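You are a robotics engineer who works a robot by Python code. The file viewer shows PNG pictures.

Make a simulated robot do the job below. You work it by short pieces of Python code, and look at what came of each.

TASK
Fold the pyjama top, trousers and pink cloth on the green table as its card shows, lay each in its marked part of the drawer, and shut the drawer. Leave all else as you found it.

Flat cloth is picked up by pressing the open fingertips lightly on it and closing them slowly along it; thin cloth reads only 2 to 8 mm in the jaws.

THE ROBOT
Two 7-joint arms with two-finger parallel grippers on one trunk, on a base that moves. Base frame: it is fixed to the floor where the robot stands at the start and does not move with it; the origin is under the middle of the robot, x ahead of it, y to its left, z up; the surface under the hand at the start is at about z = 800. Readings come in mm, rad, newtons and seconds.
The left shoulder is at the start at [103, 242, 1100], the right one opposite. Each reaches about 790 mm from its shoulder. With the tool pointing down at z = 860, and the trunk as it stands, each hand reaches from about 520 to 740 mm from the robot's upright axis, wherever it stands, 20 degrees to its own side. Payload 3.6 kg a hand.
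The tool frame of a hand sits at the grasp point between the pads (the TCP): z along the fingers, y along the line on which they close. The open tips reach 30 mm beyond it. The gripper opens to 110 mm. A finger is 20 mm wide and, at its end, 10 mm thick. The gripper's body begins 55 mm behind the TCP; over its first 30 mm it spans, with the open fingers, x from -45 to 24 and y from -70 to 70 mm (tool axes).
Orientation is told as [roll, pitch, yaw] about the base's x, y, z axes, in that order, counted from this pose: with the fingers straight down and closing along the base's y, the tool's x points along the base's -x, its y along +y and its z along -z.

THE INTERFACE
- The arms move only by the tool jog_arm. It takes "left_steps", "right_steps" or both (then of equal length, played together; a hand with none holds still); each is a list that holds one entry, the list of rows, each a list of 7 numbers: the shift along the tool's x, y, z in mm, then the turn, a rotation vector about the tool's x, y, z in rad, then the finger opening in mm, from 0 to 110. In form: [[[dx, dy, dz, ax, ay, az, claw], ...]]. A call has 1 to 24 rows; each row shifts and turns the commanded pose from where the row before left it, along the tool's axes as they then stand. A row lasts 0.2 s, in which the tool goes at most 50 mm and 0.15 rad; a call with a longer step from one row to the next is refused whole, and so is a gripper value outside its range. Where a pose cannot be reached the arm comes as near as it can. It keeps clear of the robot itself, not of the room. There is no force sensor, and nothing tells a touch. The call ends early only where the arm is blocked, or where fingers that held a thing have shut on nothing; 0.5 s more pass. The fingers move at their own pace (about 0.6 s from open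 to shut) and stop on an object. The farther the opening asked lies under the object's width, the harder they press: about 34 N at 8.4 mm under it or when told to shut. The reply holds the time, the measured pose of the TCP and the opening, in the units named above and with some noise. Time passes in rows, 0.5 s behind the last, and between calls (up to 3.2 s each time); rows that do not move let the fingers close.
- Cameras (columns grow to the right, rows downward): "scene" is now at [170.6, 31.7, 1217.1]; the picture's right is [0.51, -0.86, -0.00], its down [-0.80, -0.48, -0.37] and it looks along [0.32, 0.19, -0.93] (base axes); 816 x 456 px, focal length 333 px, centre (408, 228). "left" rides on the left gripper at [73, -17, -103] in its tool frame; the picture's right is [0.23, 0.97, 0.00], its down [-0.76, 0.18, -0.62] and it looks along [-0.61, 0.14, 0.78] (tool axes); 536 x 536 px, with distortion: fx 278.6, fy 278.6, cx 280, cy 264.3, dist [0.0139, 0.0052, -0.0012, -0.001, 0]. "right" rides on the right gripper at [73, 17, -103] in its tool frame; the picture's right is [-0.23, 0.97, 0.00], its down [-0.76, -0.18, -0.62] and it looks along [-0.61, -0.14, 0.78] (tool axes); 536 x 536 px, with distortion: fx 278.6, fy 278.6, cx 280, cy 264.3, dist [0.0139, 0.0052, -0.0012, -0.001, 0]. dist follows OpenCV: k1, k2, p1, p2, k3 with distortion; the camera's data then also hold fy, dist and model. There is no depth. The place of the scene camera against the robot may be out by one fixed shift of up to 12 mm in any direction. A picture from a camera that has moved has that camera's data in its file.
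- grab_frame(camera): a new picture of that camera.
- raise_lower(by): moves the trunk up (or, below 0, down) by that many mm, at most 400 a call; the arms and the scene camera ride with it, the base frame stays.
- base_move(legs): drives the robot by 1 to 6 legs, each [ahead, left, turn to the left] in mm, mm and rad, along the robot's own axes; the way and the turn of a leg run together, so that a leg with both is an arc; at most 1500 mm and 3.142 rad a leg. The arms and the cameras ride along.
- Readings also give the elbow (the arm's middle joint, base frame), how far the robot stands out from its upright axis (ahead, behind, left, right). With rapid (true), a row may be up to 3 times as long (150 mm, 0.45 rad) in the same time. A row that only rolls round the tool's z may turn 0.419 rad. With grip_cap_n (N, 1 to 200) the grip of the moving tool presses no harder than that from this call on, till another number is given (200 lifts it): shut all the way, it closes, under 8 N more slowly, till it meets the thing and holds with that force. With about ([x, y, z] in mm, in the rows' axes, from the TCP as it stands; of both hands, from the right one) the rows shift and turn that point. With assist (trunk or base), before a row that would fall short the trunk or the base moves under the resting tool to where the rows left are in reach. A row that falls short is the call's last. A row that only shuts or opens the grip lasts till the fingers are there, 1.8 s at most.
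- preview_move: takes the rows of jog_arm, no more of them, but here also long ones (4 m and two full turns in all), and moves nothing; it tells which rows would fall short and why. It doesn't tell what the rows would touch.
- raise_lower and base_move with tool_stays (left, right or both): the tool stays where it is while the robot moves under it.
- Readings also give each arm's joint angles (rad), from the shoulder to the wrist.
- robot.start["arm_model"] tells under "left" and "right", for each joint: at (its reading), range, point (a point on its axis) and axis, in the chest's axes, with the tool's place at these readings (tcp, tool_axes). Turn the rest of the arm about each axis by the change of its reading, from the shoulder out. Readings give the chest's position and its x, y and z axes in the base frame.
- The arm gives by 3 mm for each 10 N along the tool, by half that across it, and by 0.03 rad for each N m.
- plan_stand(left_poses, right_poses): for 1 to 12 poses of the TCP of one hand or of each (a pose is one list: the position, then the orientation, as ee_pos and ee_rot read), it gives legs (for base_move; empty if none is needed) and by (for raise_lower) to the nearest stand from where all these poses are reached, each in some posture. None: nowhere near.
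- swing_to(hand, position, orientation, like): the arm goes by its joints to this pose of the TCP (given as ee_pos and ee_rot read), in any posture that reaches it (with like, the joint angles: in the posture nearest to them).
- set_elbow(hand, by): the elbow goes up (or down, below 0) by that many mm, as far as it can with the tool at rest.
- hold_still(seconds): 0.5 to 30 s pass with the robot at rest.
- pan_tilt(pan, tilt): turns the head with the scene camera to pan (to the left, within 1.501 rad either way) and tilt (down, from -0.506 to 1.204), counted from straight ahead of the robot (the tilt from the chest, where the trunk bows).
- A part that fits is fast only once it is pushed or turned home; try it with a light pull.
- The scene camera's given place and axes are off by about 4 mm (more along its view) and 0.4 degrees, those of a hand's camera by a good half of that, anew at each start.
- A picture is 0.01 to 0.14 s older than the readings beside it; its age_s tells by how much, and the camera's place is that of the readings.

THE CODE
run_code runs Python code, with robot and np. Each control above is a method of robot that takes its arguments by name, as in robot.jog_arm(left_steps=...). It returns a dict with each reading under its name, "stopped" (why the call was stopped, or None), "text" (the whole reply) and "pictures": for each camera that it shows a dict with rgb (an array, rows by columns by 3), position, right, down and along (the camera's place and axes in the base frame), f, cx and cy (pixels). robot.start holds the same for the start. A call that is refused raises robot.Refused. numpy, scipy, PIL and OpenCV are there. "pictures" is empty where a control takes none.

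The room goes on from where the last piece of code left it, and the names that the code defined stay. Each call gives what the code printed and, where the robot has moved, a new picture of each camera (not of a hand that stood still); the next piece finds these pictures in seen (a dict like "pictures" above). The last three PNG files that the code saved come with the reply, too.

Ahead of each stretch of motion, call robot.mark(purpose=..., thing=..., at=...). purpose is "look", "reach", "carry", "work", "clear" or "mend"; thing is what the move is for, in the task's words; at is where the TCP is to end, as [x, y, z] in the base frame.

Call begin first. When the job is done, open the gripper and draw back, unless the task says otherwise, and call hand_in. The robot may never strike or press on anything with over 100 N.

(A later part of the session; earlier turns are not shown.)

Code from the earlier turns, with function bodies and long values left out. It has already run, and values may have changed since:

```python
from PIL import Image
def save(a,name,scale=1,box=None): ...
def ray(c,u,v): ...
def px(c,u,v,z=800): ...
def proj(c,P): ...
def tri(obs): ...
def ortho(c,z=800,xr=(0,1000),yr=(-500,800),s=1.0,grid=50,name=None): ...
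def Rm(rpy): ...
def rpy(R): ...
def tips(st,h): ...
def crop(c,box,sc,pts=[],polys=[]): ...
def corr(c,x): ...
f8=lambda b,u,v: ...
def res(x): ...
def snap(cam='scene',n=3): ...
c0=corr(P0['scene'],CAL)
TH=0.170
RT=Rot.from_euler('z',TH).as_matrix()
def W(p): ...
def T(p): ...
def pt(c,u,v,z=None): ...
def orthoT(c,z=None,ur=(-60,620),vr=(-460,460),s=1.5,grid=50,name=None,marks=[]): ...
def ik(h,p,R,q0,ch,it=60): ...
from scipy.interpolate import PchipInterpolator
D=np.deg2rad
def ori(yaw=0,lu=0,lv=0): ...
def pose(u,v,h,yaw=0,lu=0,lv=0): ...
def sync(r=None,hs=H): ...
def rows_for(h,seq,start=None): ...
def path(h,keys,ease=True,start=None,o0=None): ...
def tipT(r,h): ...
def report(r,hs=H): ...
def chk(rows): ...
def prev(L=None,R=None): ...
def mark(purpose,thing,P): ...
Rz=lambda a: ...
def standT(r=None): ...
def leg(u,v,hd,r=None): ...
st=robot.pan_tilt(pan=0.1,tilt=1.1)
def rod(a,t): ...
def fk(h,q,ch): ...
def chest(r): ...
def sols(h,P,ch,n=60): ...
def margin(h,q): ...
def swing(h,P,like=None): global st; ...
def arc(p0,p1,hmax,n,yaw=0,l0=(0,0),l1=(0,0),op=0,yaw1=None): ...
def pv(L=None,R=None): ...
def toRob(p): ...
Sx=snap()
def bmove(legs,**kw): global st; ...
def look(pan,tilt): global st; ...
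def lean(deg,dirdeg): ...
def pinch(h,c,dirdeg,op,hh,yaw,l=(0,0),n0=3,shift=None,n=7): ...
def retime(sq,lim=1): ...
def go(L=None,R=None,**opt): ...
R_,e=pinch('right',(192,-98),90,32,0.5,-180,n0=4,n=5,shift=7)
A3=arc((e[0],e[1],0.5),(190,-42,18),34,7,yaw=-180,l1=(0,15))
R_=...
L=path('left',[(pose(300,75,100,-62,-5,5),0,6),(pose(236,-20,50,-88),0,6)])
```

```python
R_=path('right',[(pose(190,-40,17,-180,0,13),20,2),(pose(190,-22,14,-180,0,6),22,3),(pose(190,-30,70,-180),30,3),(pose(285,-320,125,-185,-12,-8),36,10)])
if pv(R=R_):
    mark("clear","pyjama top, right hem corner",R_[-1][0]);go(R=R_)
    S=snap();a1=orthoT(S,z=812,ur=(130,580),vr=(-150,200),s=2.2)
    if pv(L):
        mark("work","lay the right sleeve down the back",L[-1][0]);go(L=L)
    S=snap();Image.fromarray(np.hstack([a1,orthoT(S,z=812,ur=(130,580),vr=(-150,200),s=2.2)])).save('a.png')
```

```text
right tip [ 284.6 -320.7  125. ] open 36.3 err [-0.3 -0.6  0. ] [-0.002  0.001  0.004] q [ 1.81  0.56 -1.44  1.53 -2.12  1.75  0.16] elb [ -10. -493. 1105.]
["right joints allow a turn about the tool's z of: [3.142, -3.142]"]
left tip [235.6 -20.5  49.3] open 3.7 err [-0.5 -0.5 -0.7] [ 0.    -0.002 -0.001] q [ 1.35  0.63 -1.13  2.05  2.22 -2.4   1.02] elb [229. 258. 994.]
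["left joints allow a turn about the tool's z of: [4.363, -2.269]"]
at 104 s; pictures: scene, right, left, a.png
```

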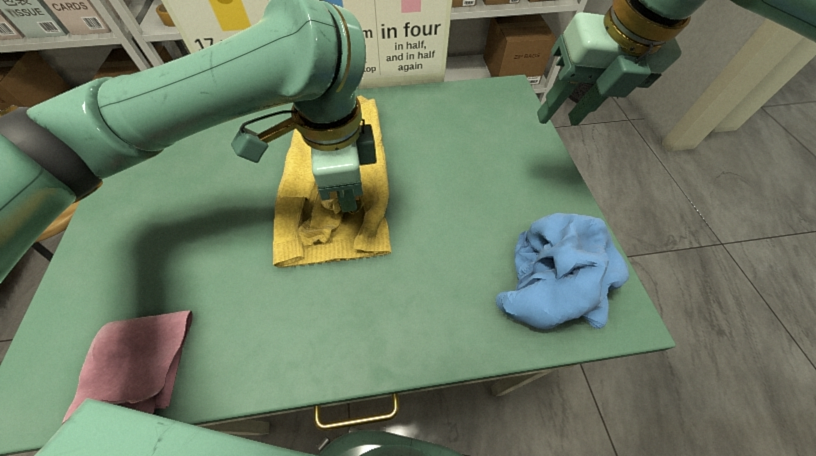

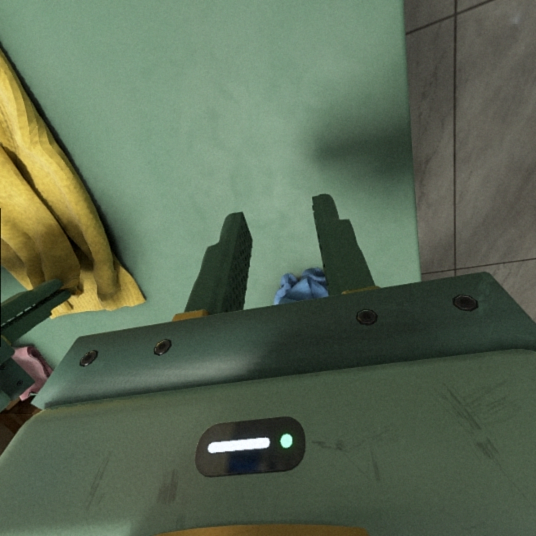

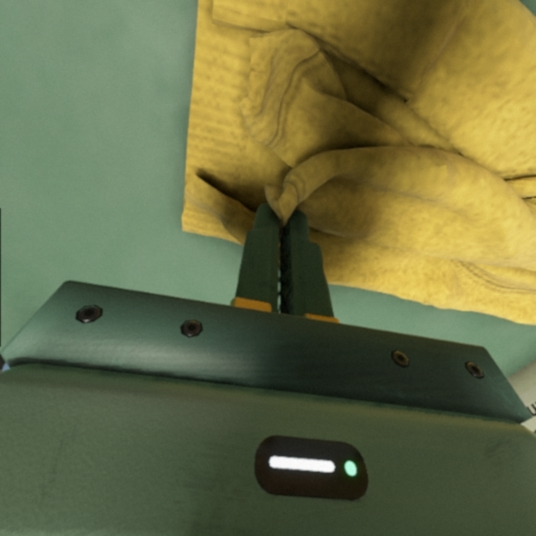

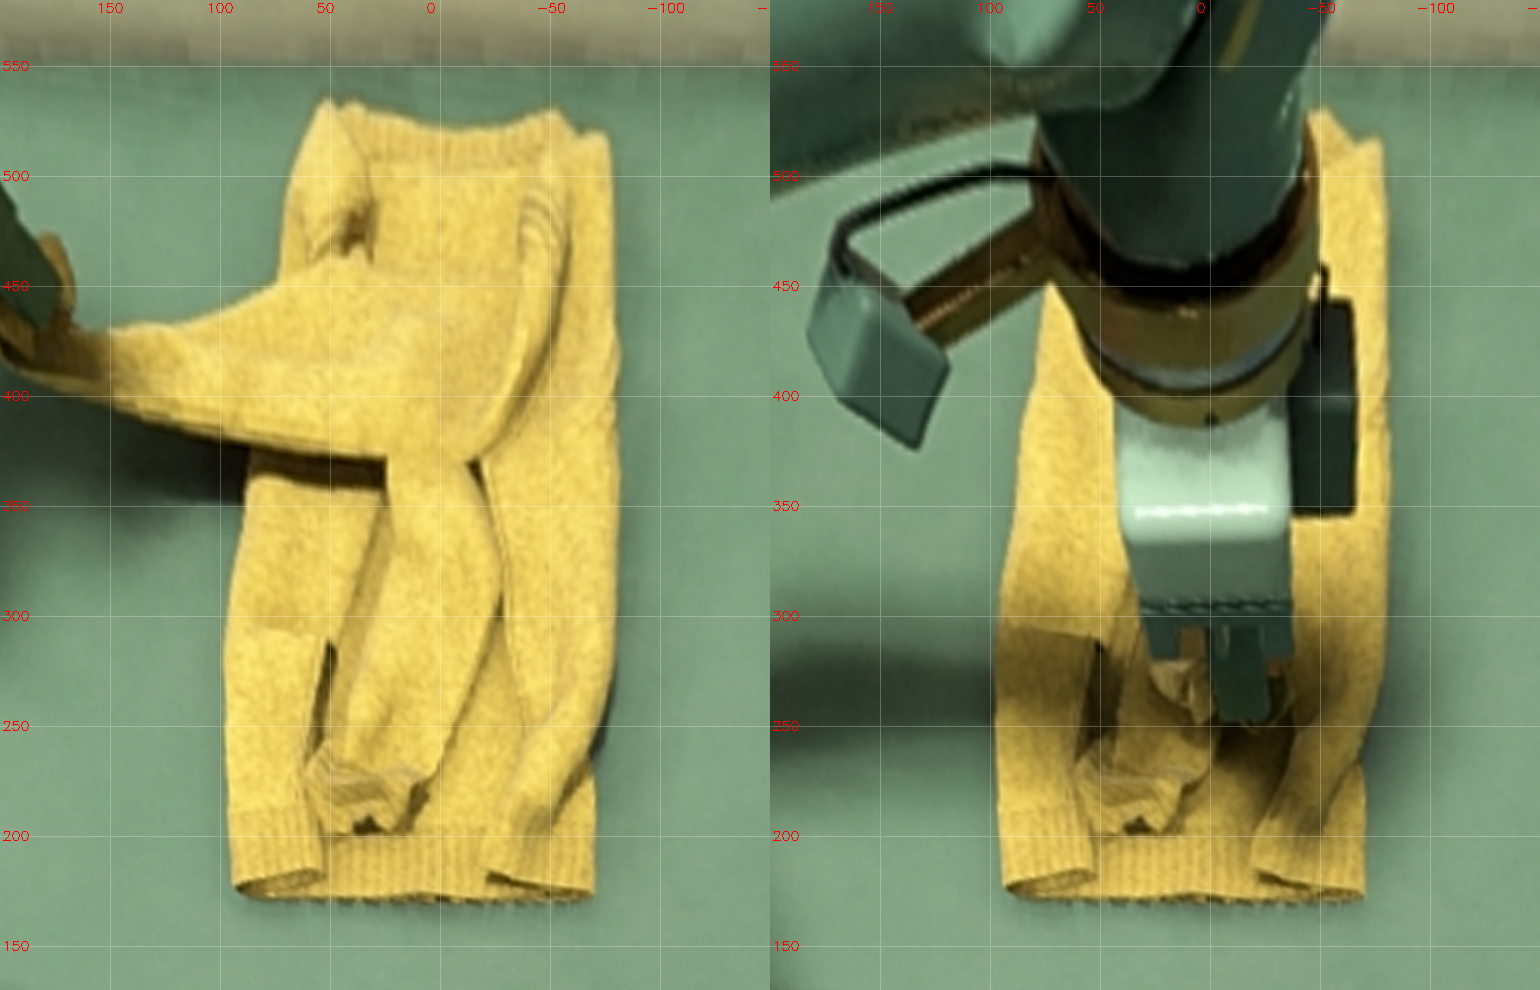

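```python
L=path('left',[(pose(226,-24,18,-90),0,3),(pose(221,-24,18,-90),30,3),(pose(222,-15,78,-85),36,3),(pose(320,50,130,-35,-12,10),40,7)])
if pv(L):
    mark("clear","pyjama top, right cuff",L[-1][0]);go(L=L)
    mark("reach","pyjama top, shoulders",pose(490,60,30))
    bmove([leg(-228,0,0)]);look(0,0.95)
    S=snap(n=5);orthoT(S,z=814,ur=(130,580),vr=(-200,200),s=2.6,name='a.png')
```

```text
left tip [320.2  50.2 129.4] open 40.3 err [ 0.2  0.2 -0.6] [-0.001  0.001  0.001] q [ 1.46  0.97 -0.98  2.1   2.09 -2.12  1.49] elb [ 205.  352. 1048.]
["left joints allow a turn about the tool's z of: [4.887, -1.571]"]
t 109.7 stand [-227.9    0.3   -0.3] stopped None
['stands out: [680.0, 310.0, 560.0, 450.0]']
left [279.4 235.6 129.2]
right [ 371.7 -124.8  125.2]
at 111 s; pictures: scene, right, left, a.png
```

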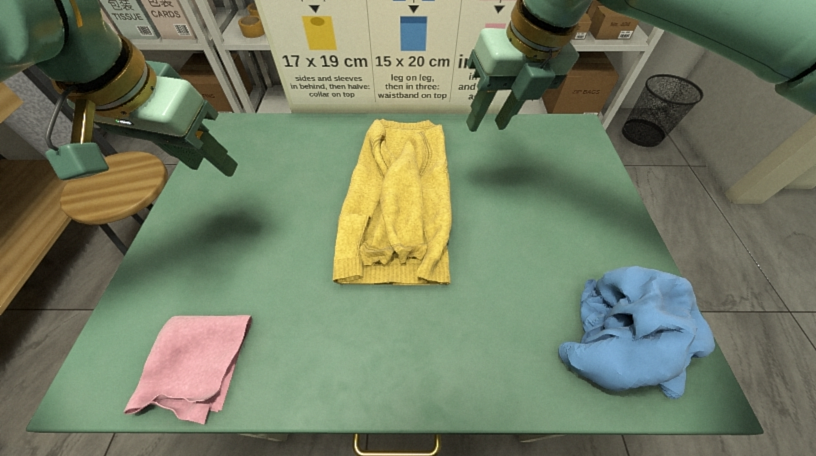

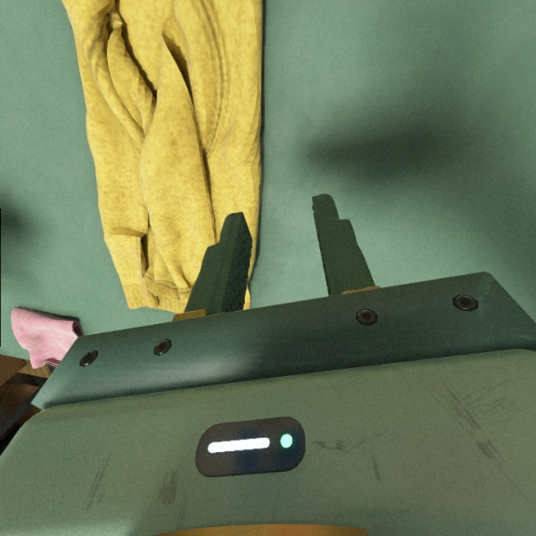

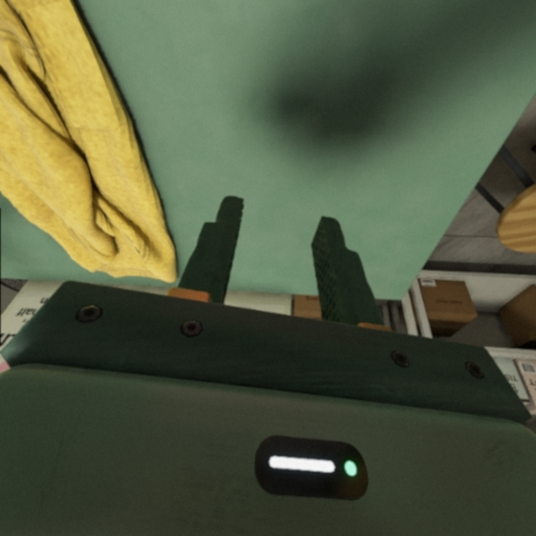

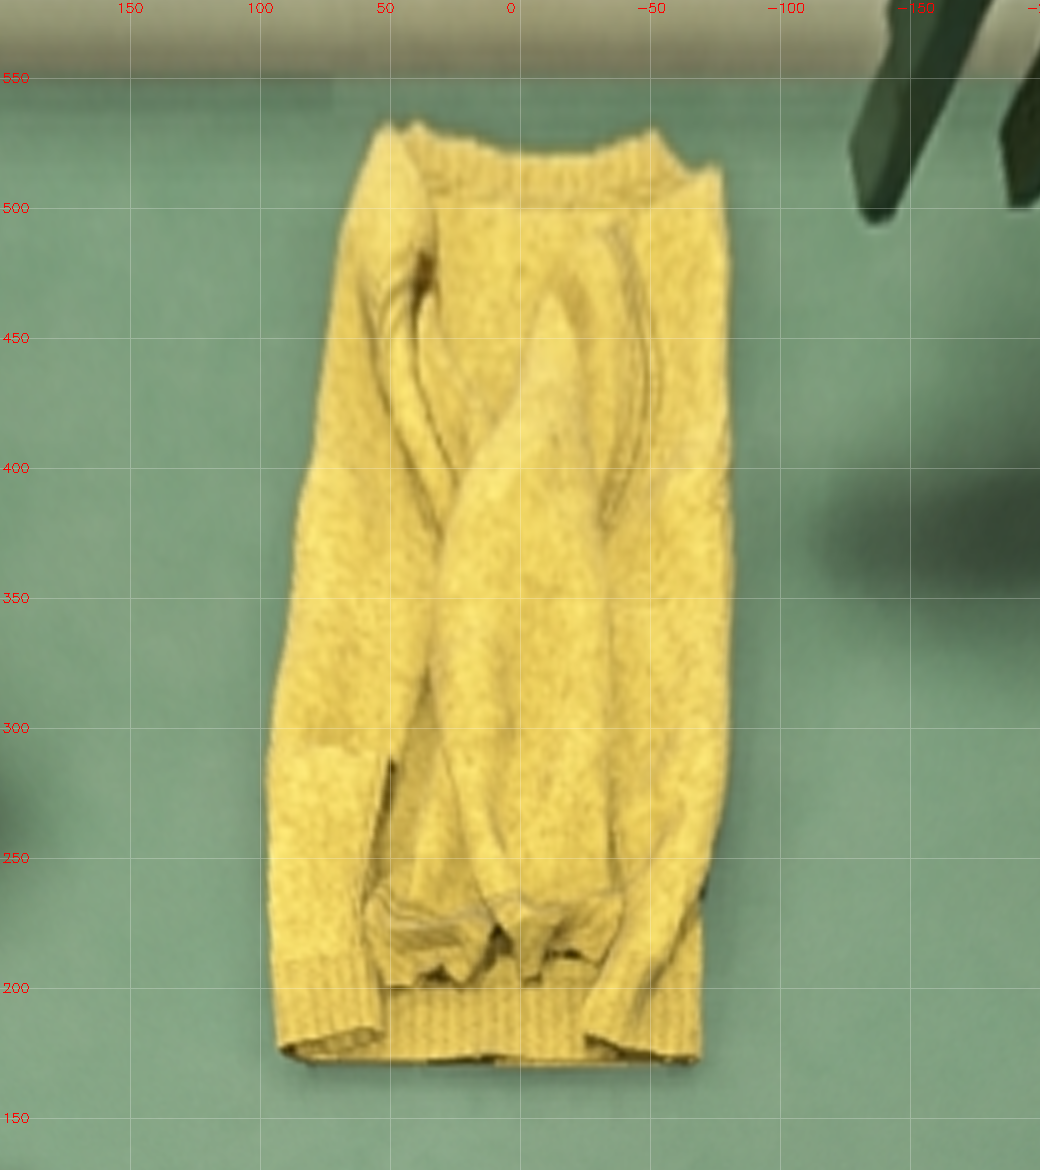

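```python
def lowh(yaw,lu,lv,g):
    R=ori(yaw,lu,lv)
    return -min((R@np.array([a,b,0]))[2] for a in(-9,9) for b in(-g/2-8,g/2+8))
def arc2(p0,p1,hmax,n,y0,y1,l0,lm,l1,op=0):
    out=[];p0=np.array(p0,float);p1=np.array(p1,float)
    lf=PchipInterpolator([0,.5,1],np.array([l0,lm,l1],float))
    for i in range(1,n+1):
        t=i/n;a=np.pi*t;f=0.8*(1-np.cos(a))/2+0.2*t
        p=p0+(p1-p0)*f;p[2]+=(hmax-(p0[2]+p1[2])/2)*np.sin(a)
        out.append((pose(*p,y0+(y1-y0)*t,*lf(t)),op))
    return out
print(lowh(0,-22,25,40),lowh(0,-22,25,6))
L=path('left',[(pose(440,95,80,-4,-22,22),40,6),(pose(485,56,42,0,-22,25),40,3)])
R_=path('right',[(pose(450,-90,85,-177,-22,-22),40,6),(pose(485,-68,42,-180,-22,-25),40,3)])
L2=L+[(pose(488,50,8,0,-22,25),0)]+arc2((488,50,8),(235,64,32),125,26,0,-180,(-22,25),(-8,50),(5,38))
R2=R_+[(pose(488,-60,8,-180,-22,-25),0)]+arc2((488,-60,8),(235,-46,32),125,26,-180,0,(-22,-25),(-8,-50),(5,-38))
print(pv(L2,R2))
```

```text
14.805395589789343 7.7983876547554125
True
at 111 s; pictures: scene
```

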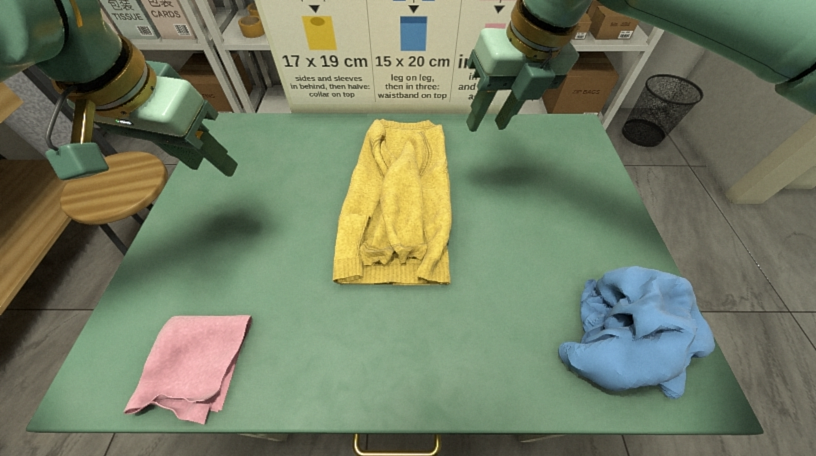

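```python
mark("reach","pyjama top, both shoulders",L[-1][0]);go(L=L,R=R_)
CL=snap('left');CR=snap('right')
Image.fromarray(np.hstack([orthoT(c,z=812,ur=(380,580),vr=(-130,120),s=3.2,grid=25) for c in(CL,CR)])).save('a.png')
```

```text
left tip [484.9  54.9  41.9] open 40.3 err [ 0.1 -1.  -0.1] [-0.001  0.005 -0.005] q [ 1.33  0.24 -0.85  1.11  1.46 -1.5   1.04] elb [160. 289. 976.]
right tip [485.3 -68.3  41.8] open 39.2 err [ 0.3 -0.4 -0.3] [ 0.003  0.001 -0.001] q [ 1.5   0.33 -1.22  1.09 -2.19  1.26  0.32] elb [ 166. -322. 1018.]
["left joints allow a turn about the tool's z of: [4.014, -1.92]", "right joints allow a turn about the tool's z of: [2.967, -3.316]"]
at 113 s; pictures: scene, right, left, a.png
```

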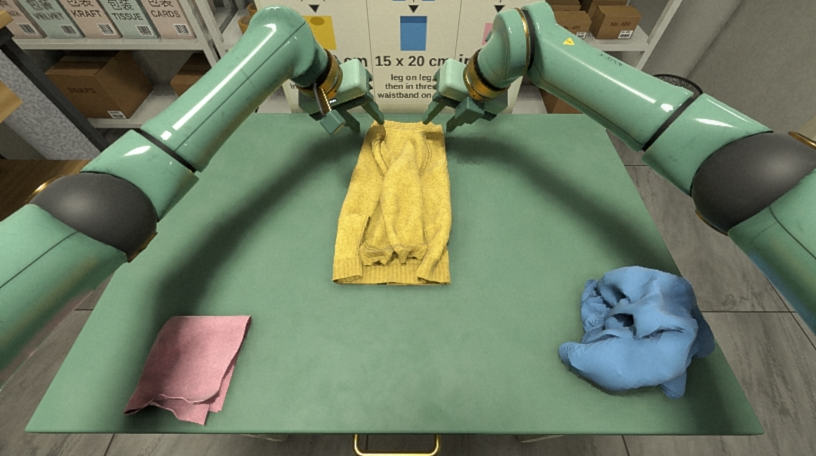

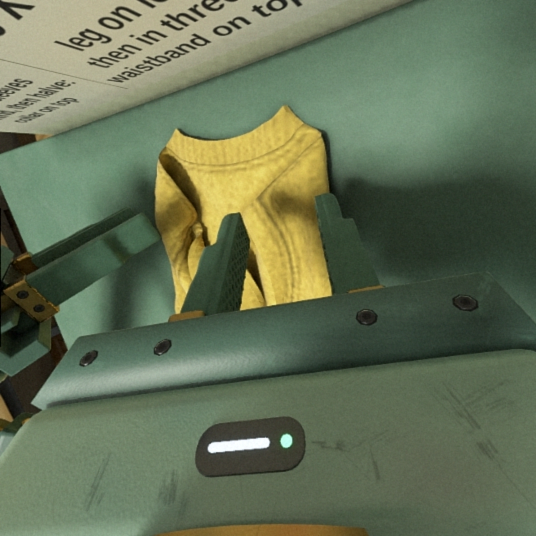

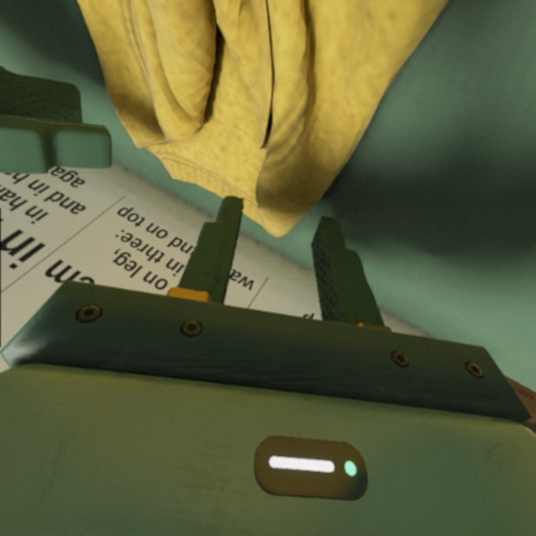

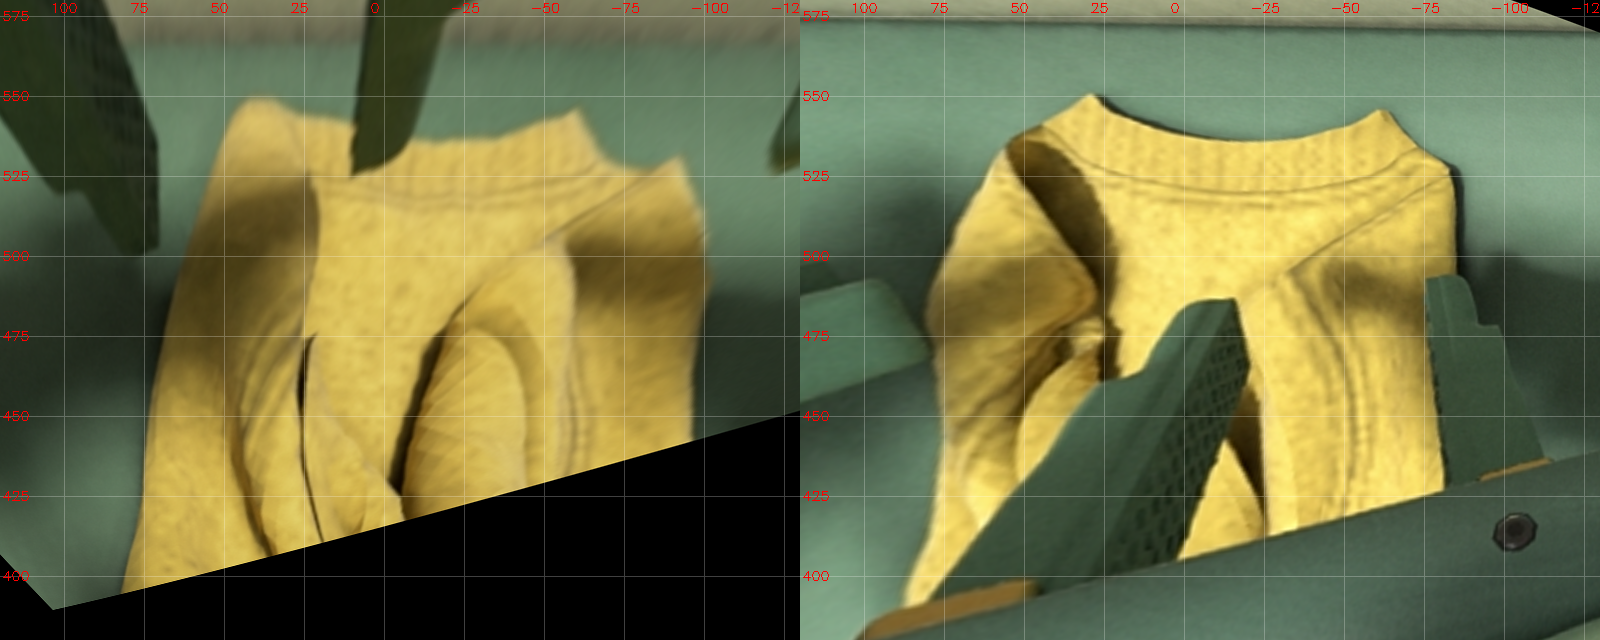

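```python
def side_pinch(h,u,v0,v1,yaw,lu,lv,g=40,press=1.5,n0=3,n=7,base=0,u1=None):
    a=path(h,[(pose(u,v0,base+lowh(yaw,lu,lv,g)-press,yaw,lu,lv),g,n0)])
    for i in range(1,n+1):
        gg=g*(1-i/n);f=i/n
        a.append((pose(u if u1 is None else u+(u1-u)*f,v0+(v1-v0)*f,base+lowh(yaw,lu,lv,max(gg,5)+3)-press-0.5,yaw,lu,lv),gg))
    return a+[a[-1]]
L=side_pinch('left',497,50,43,0,-22,25);R_=side_pinch('right',497,-71,-64,-180,-22,-25)
AL=arc2((497,43,7),(232,60,34),130,26,0,-180,(-22,25),(-8,50),(5,38))
AR=arc2((497,-64,7),(232,-50,34),130,26,-180,0,(-22,-25),(-8,-50),(5,-38))
if pv(L+AL,R_+AR):
    mark("work","pinch the top's shoulders",L[-1][0]);go(L=L,R=R_)
    if min(st['left_opening'],st['right_opening'])>1.5:
        mark("work","halve the top, collar on top",AL[-1][0]);go(L=AL[:4],R=AR[:4])
```

```text
left tip [495.7  46.5  10.6] open 4.1 err [-1.4  3.4  4.4] [ 0.004 -0.002  0.002] q [ 1.32  0.18 -0.86  0.97  1.39 -1.4   0.94] elb [161. 270. 971.]
right tip [495.9 -63.7   7.8] open 3.3 err [-1.1  0.2  1.5] [ 0.003 -0.001  0.   ] q [ 1.46  0.26 -1.22  0.95 -2.17  1.19  0.25] elb [ 166. -301. 1005.]
["left joints allow a turn about the tool's z of: [3.84, -2.094]", "right joints allow a turn about the tool's z of: [2.967, -3.316]"]
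left tip [476.5  43.9  60.2] open 4.1 err [-0.1 -0.4  0.3] [ 0.003  0.004 -0.002] q [ 1.31  0.25 -0.76  1.07  1.64 -1.5   0.46] elb [158. 295. 973.]
right tip [476.8 -63.9  60.4] open 3.3 err [-0.  -1.   0.3] [ 0.004 -0.004 -0.003] q [ 1.48  0.37 -1.16  1.07 -1.93  1.23 -0.3 ] elb [ 160. -335. 1014.]
["left joints allow a turn about the tool's z of: [3.316, -2.443]", "right joints allow a turn about the tool's z of: [3.665, -2.618]"]
at 118 s; pictures: scene, right, left
```

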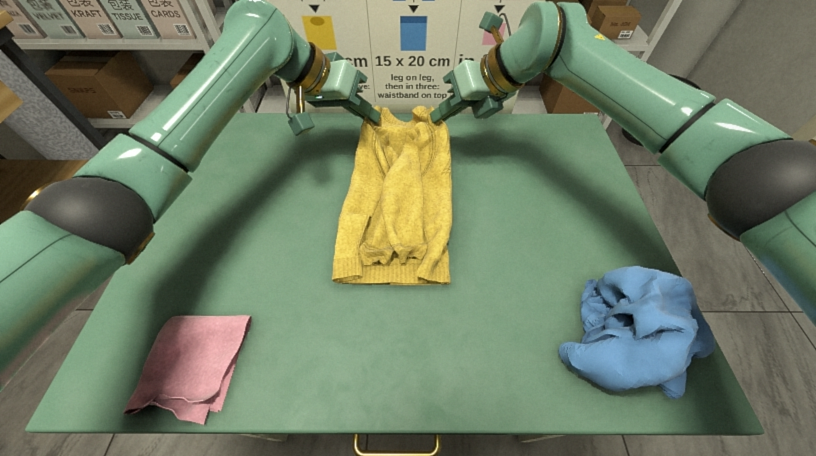

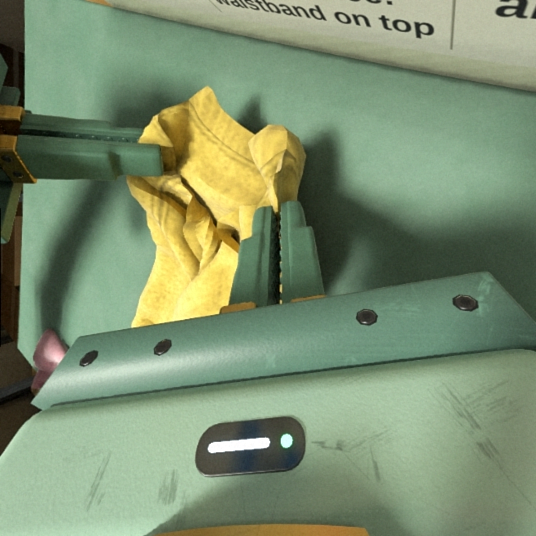

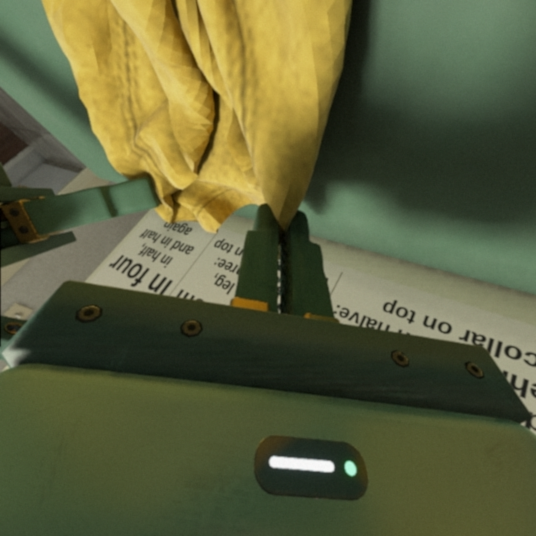

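```python
def addv(seq,dv,i0,i1):
    out=[]
    for i,((p,R),o) in enumerate(seq):
        f=np.clip((i-i0)/(i1-i0),0,1);out.append(((p+RT@np.array([0,dv*f,0]),R),o))
    return out
AL2=addv(AL,15,3,12);AR2=addv(AR,-11,3,12)
go(L=AL2[4:19],R=AR2[4:19])
S=snap();Image.fromarray(crop(S,(290,90,510,300),4)).save('a.png')
```

```text
left tip [281.9  71.  110.9] open 3.7 err [-0.2 -0.7 -0.1] [-0.002  0.001  0.003] q [ 0.96  0.55 -0.52  1.89  2.06 -1.82 -0.8 ] elb [ 79. 388. 913.]
right tip [282.3 -63.6 110.6] open 3.3 err [ 0.5 -0.1 -0.5] [0.006 0.004 0.004] q [ 1.35  0.78 -1.11  1.86 -1.72  1.26 -1.75] elb [  94. -447. 1007.]
["left joints allow a turn about the tool's z of: [2.618, -4.712]", "right joints allow a turn about the tool's z of: [5.236, -1.222]"]
at 123 s; pictures: scene, right, left, a.png
```

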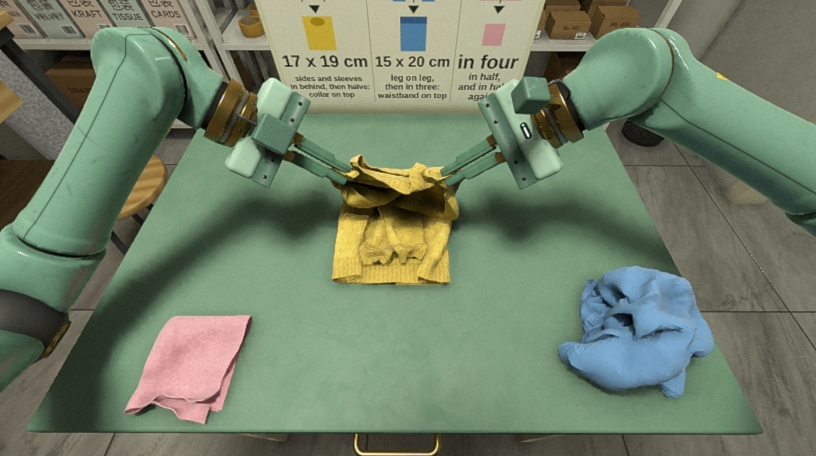

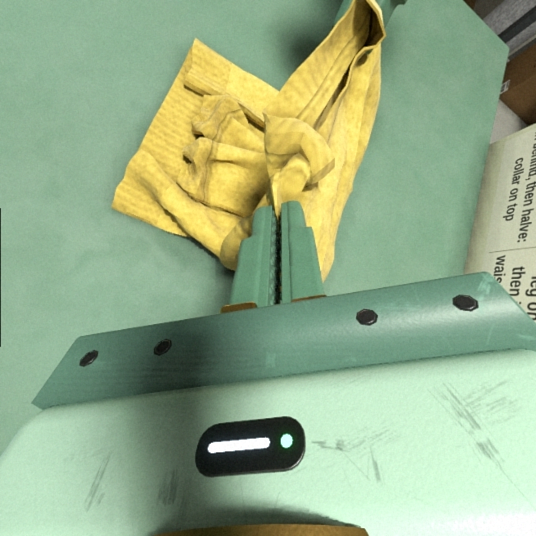

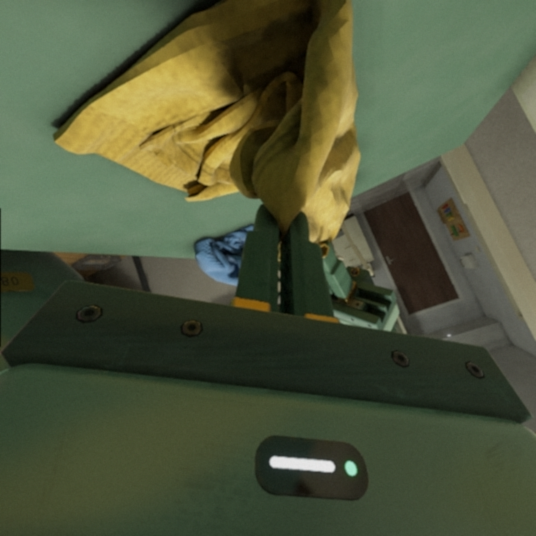

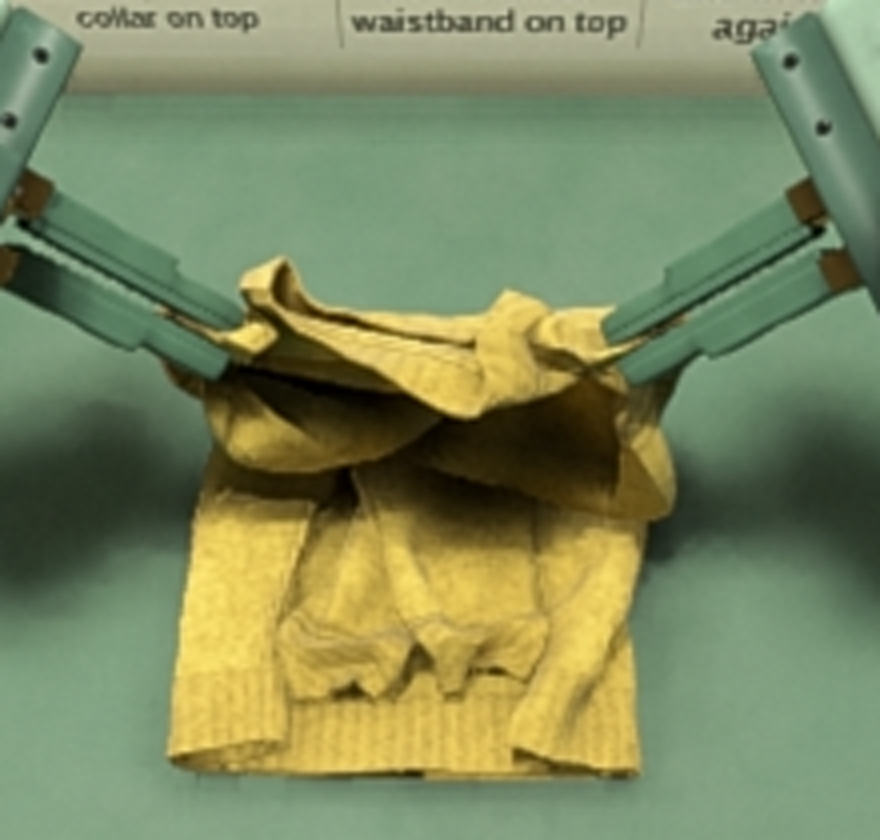

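```python
def elbow(h,by):
    global st
    st=robot.set_elbow(hand=h,by=by);report(st,[h])
elbow('left',100)
if pv(AL2[19:],AR2[19:]):
    go(L=AL2[19:],R=AR2[19:])
    S=snap(n=5);Image.fromarray(crop(S,(290,120,510,320),4)).save('a.png');orthoT(S,z=830,ur=(100,420),vr=(-170,170),s=3,name='b.png')
```

```text
left tip [281.8  71.3 110.7] open 3.7 err [-0.  -0.5 -0.3] [-0.002  0.    -0.007] q [ 1.35  0.84 -1.09  1.88  2.15 -1.27 -1.07] elb [  89.  451. 1009.]
left tip [231.9  74.8  34.2] open 3.7 err [-0.1 -0.2  0.2] [-0.    -0.002 -0.002] q [ 1.2   0.8  -1.09  1.96  2.02 -1.43 -1.74] elb [ 80. 442. 975.]
right tip [232.1 -61.5  34.2] open 3.3 err [ 0.1 -0.5  0.2] [ 0.001  0.003 -0.001] q [ 1.37  0.76 -1.31  1.93 -1.83  1.28 -2.48] elb [  97. -442. 1002.]
["left joints allow a turn about the tool's z of: [1.396, -5.585]", "right joints allow a turn about the tool's z of: [6.109, -0.524]"]
at 126 s; pictures: scene, right, left, a.png, b.png
```

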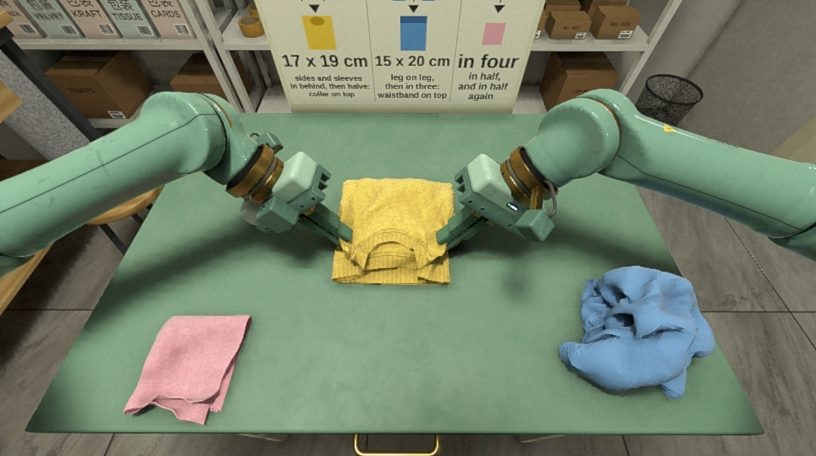

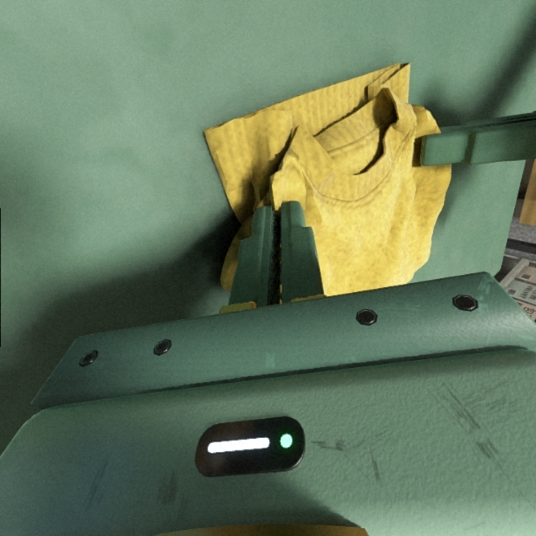

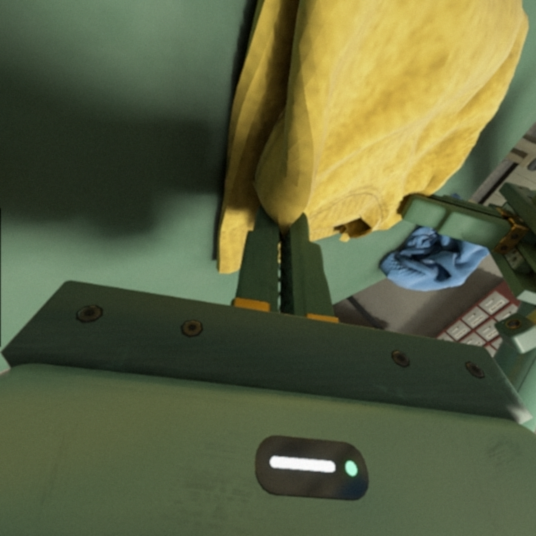

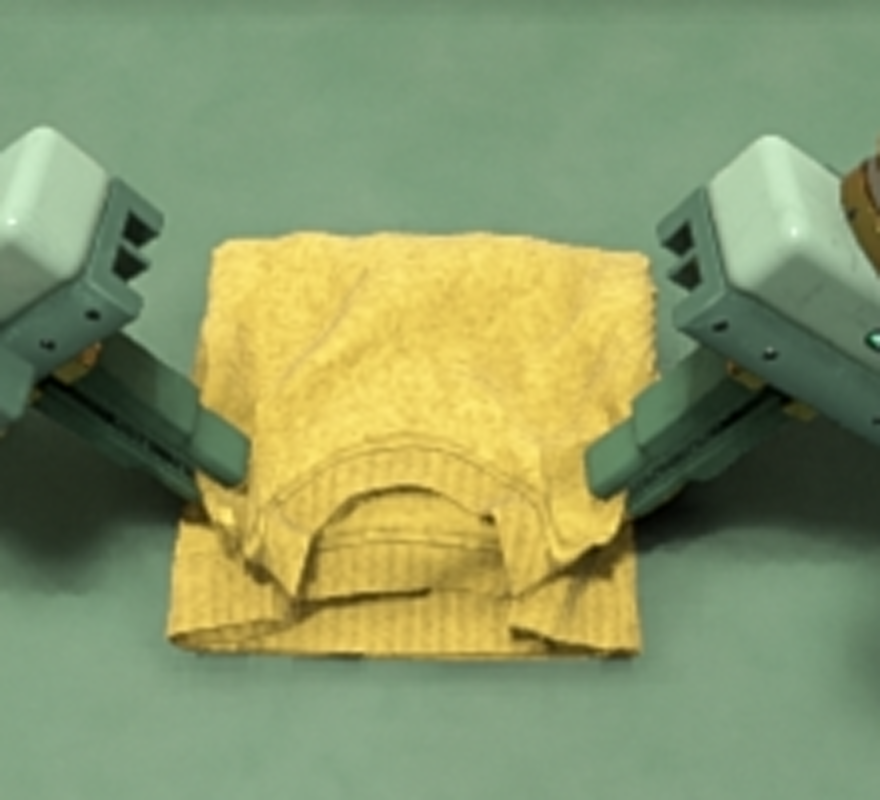

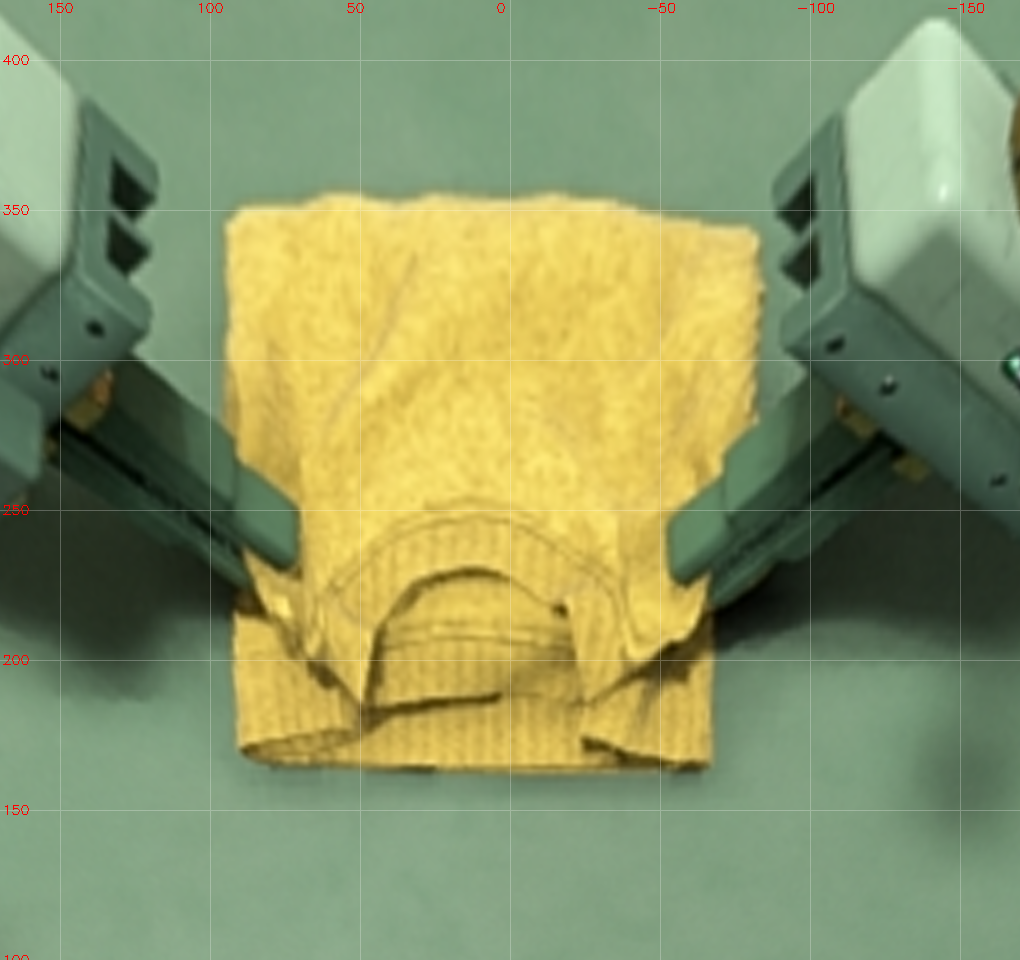

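```python
L=path('left',[(pose(232,76,33,-180,5,38),16,3),(pose(232,112,52,-180,5,38),18,3),(pose(200,165,110,-170,0,28),36,4)])
R_=path('right',[(pose(232,-62,33,0,5,-38),16,3),(pose(232,-98,52,0,5,-38),18,3),(pose(215,-150,125,-10,0,-28),36,4)])
if pv(L,R_):
    mark("clear","pyjama top",L[-1][0]);go(L=L,R=R_)
    S=snap(n=5);orthoT(S,z=822,ur=(100,420),vr=(-170,170),s=3,name='b.png')
Image.fromarray(np.vstack([crop(c0,(310,225,420,290),8),crop(Sx,(510,325,620,390),8)])).save('a.png')
```

```text
left tip [200.2 165.1 110.4] open 35.9 err [0.3 0.1 0.4] [-0.002  0.003  0.   ] q [ 1.41  1.09 -1.07  2.2   2.23 -1.63 -1.41] elb [  39.  501. 1047.]
right tip [ 215.7 -150.1  125. ] open 35.5 err [ 0.5 -0.1  0. ] [ 0.001 -0.004 -0.004] q [ 1.61  1.   -1.25  2.13 -1.83  1.57 -2.33] elb [  61. -494. 1070.]
["left joints allow a turn about the tool's z of: [2.269, -4.887]", "right joints allow a turn about the tool's z of: [5.934, -0.698]"]
at 134 s; pictures: scene, right, left, b.png, a.png
```

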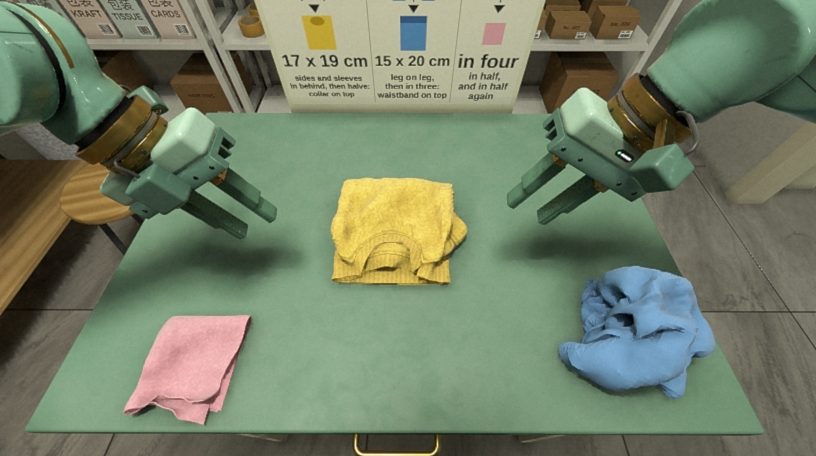

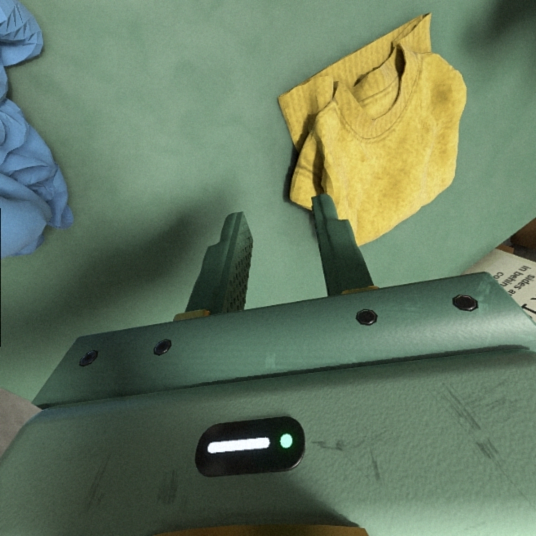

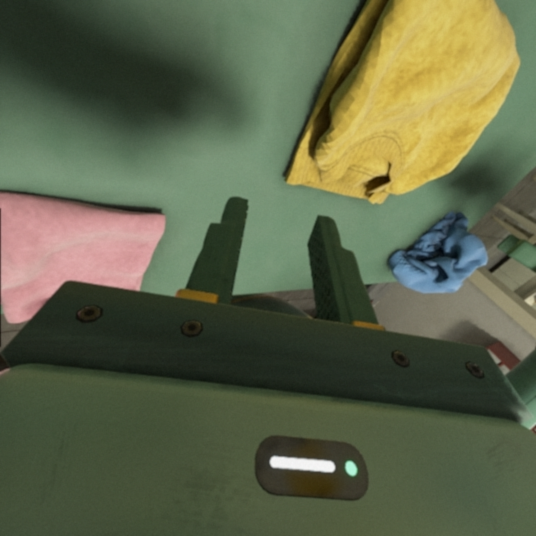

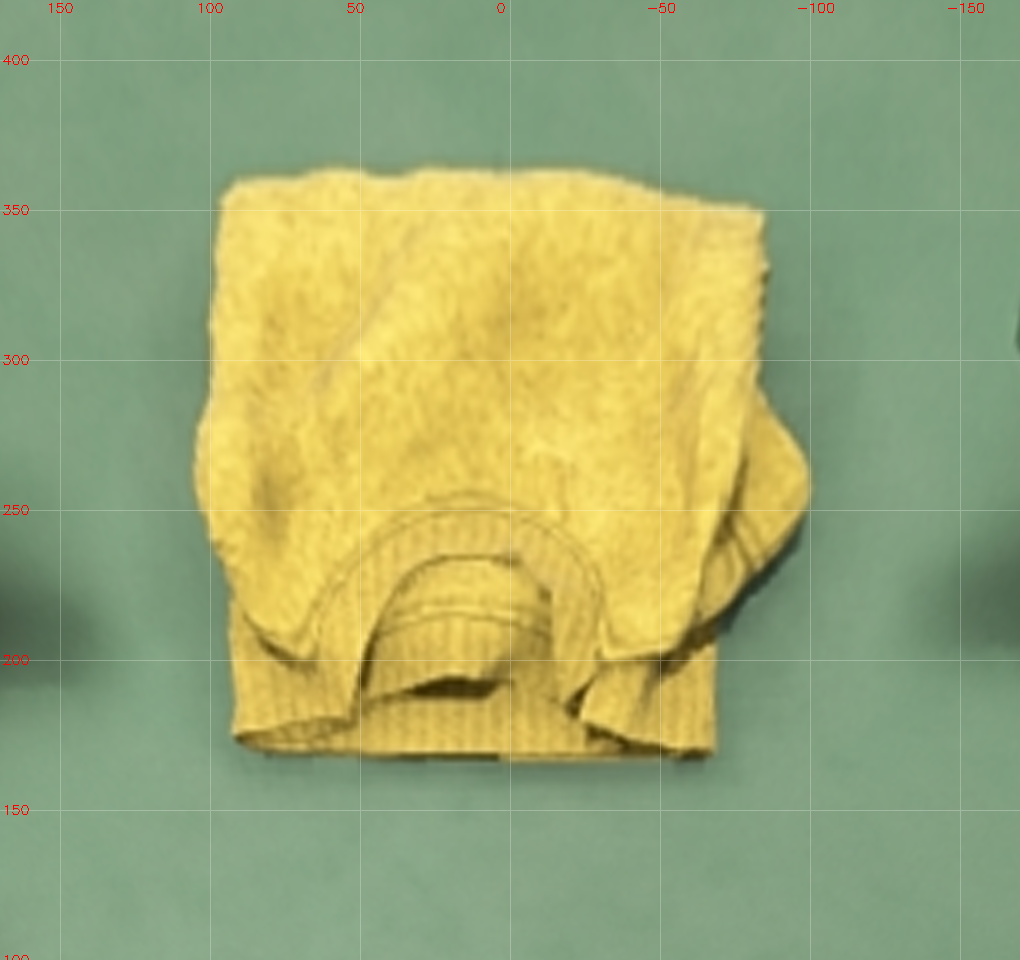

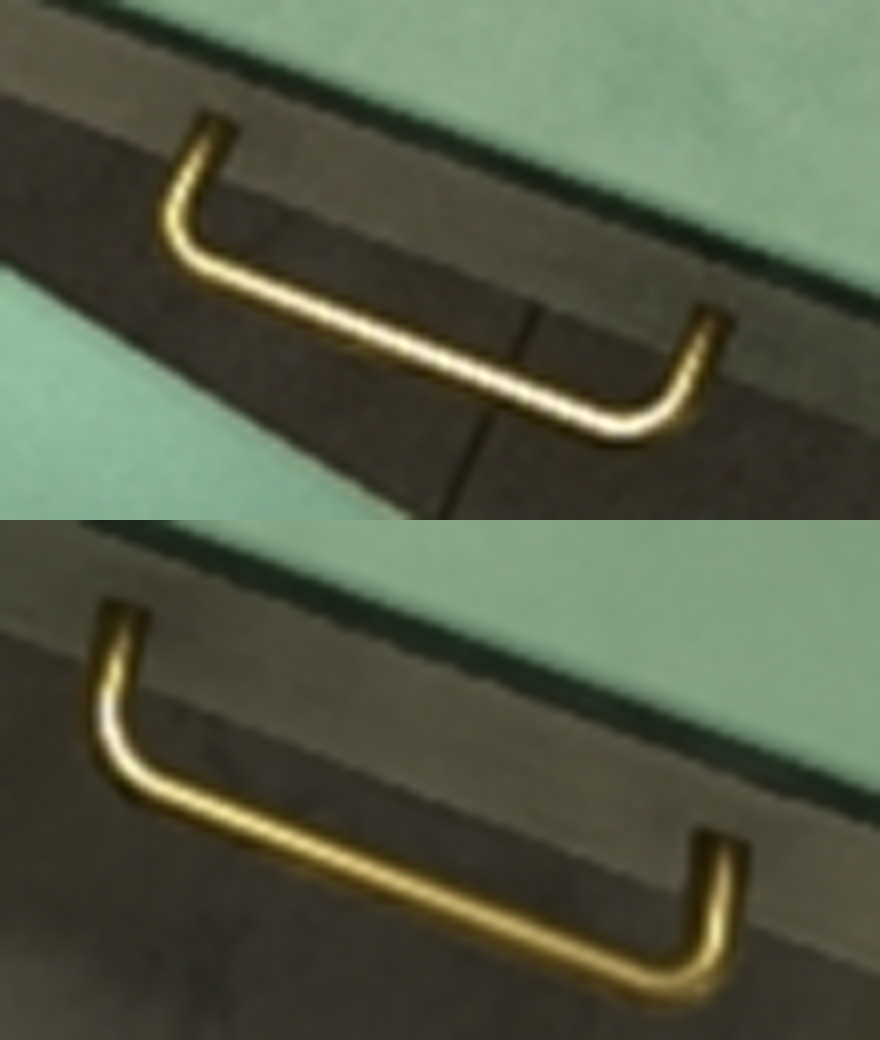

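```python
g=lambda b,u,v:(b[0]+u/8-.5,b[1]+v/8-.5)
for a_,b_ in(((217,122),(124,90)),((714,315),(722,320)),((405,345),(400,362))):
    p,e=tri([(c0,*g((310,225),*a_)),(Sx,*g((510,325),*b_))]);print(T(p).round(1),e)
def chest_at(u,v,hd):
    x,y,a=st['robot x, y, heading'];cp,cR=chest(st);Rr=Rz(TH+D(hd)-a)
    return W([u,v,0])+Rr@(cp-[x,y,0]),Rr@cR
lh=lean(70,155)
chx=chest_at(-490,-140,0);q=st['left_joint angles']
for P in[pose(100,100,120,-150,-10,20),pose(-60,40,20,-130,*lean(45,150)),pose(-60,20,-70,-115,*lh),pose(-12,0,-98,-115,*lh),pose(-160,0,-98,-115,*lh),pose(-310,0,-98,-115,*lh)]:
    q,e,pts=ik('left',*P,q,chx);print(q.round(2),round(e,1),T(pts[3]).round(),T(pts[5]).round())
```

```text
[  9.2  59.2 699.7] [array([ 0.1, -0.4]), array([-0.1,  0.4])]
[  9.1 -51.1 699.9] [array([ 0.2, -0.5]), array([-0.1,  0.5])]
[-19.9   3.1 702.3] [array([ 0.1, -0.4]), array([-0.1,  0.4])]
[ 1.55  0.9  -1.11  1.62  2.14 -1.78 -1.38] 0.0 [-174.  326. 1057.] [  63.  175. 1127.]
[ 0.83  1.24 -1.11  2.49  0.75 -1.14 -0.53] 27.2 [-304.  385. 1002.] [-177.  127.  970.]
[ 0.2   1.   -1.01  2.21 -0.68 -0.77  0.18] 0.0 [-376.  347.  908.] [-247.  107.  809.]
[ 0.34  0.85 -1.03  2.02 -0.63 -0.69  0.1 ] 0.1 [-348.  317.  877.] [-199.   87.  781.]
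[-0.09  0.94 -1.04  2.22 -1.06 -0.87  0.33] 0.1 [-438.  335.  900.] [-347.   87.  781.]
[-0.43  0.94 -1.18  2.15 -1.5  -1.15  0.63] 0.2 [-503.  335.  931.] [-497.   87.  781.]
at 134 s; pictures: none, as the robot has not moved
```

```python
mark("reach","drawer handle",pose(-12,4,-104,-115,*lh))
bmove([leg(-510,-130,0)]);look(0.25,1.0)
S=snap();orthoT(S,z=700,ur=(-120,60),vr=(-420,420),s=1.6,name='a.png',marks=[(-21,4)])
L=path('left',[(pose(-105,55,-10,-145,*lean(18,130)),40,6),(pose(-85,40,-62,-125,*lean(42,150)),40,5),(pose(-58,21,-89,-115,*lh),36,5)])
L2=L+[(pose(-10,8,-108,-115,*lh),36),(pose(-160,8,-108,-115,*lh),0),(pose(-320,8,-108,-115,*lh),0)]
print(pv(L2))
for P,o_ in L:
    c=[T(P[0]+P[1]@np.array(x)) for x in [(a_,b_,c_) for a_ in(-55,24) for b_ in(-75,75) for c_ in(-55,-130)]+[(95,-17,-90)]]
    print(max([x[0] for x in c if x[2]<830]+[-999]).__round__(),end=' ')
```

```text
t 136.2 stand [-5.084e+02 -1.354e+02 -3.000e-01] stopped None
['stands out: [520.0, 320.0, 580.0, 560.0]']
left [-82.4  37.1 110.4]
right [ -65.8 -278.1  125.3]
True
-999 -999 -999 -999 -999 -999 -211 -156 -160 -163 -112 -117 -121 -124 -94 -97
at 137 s; pictures: scene, right, left, a.png
```

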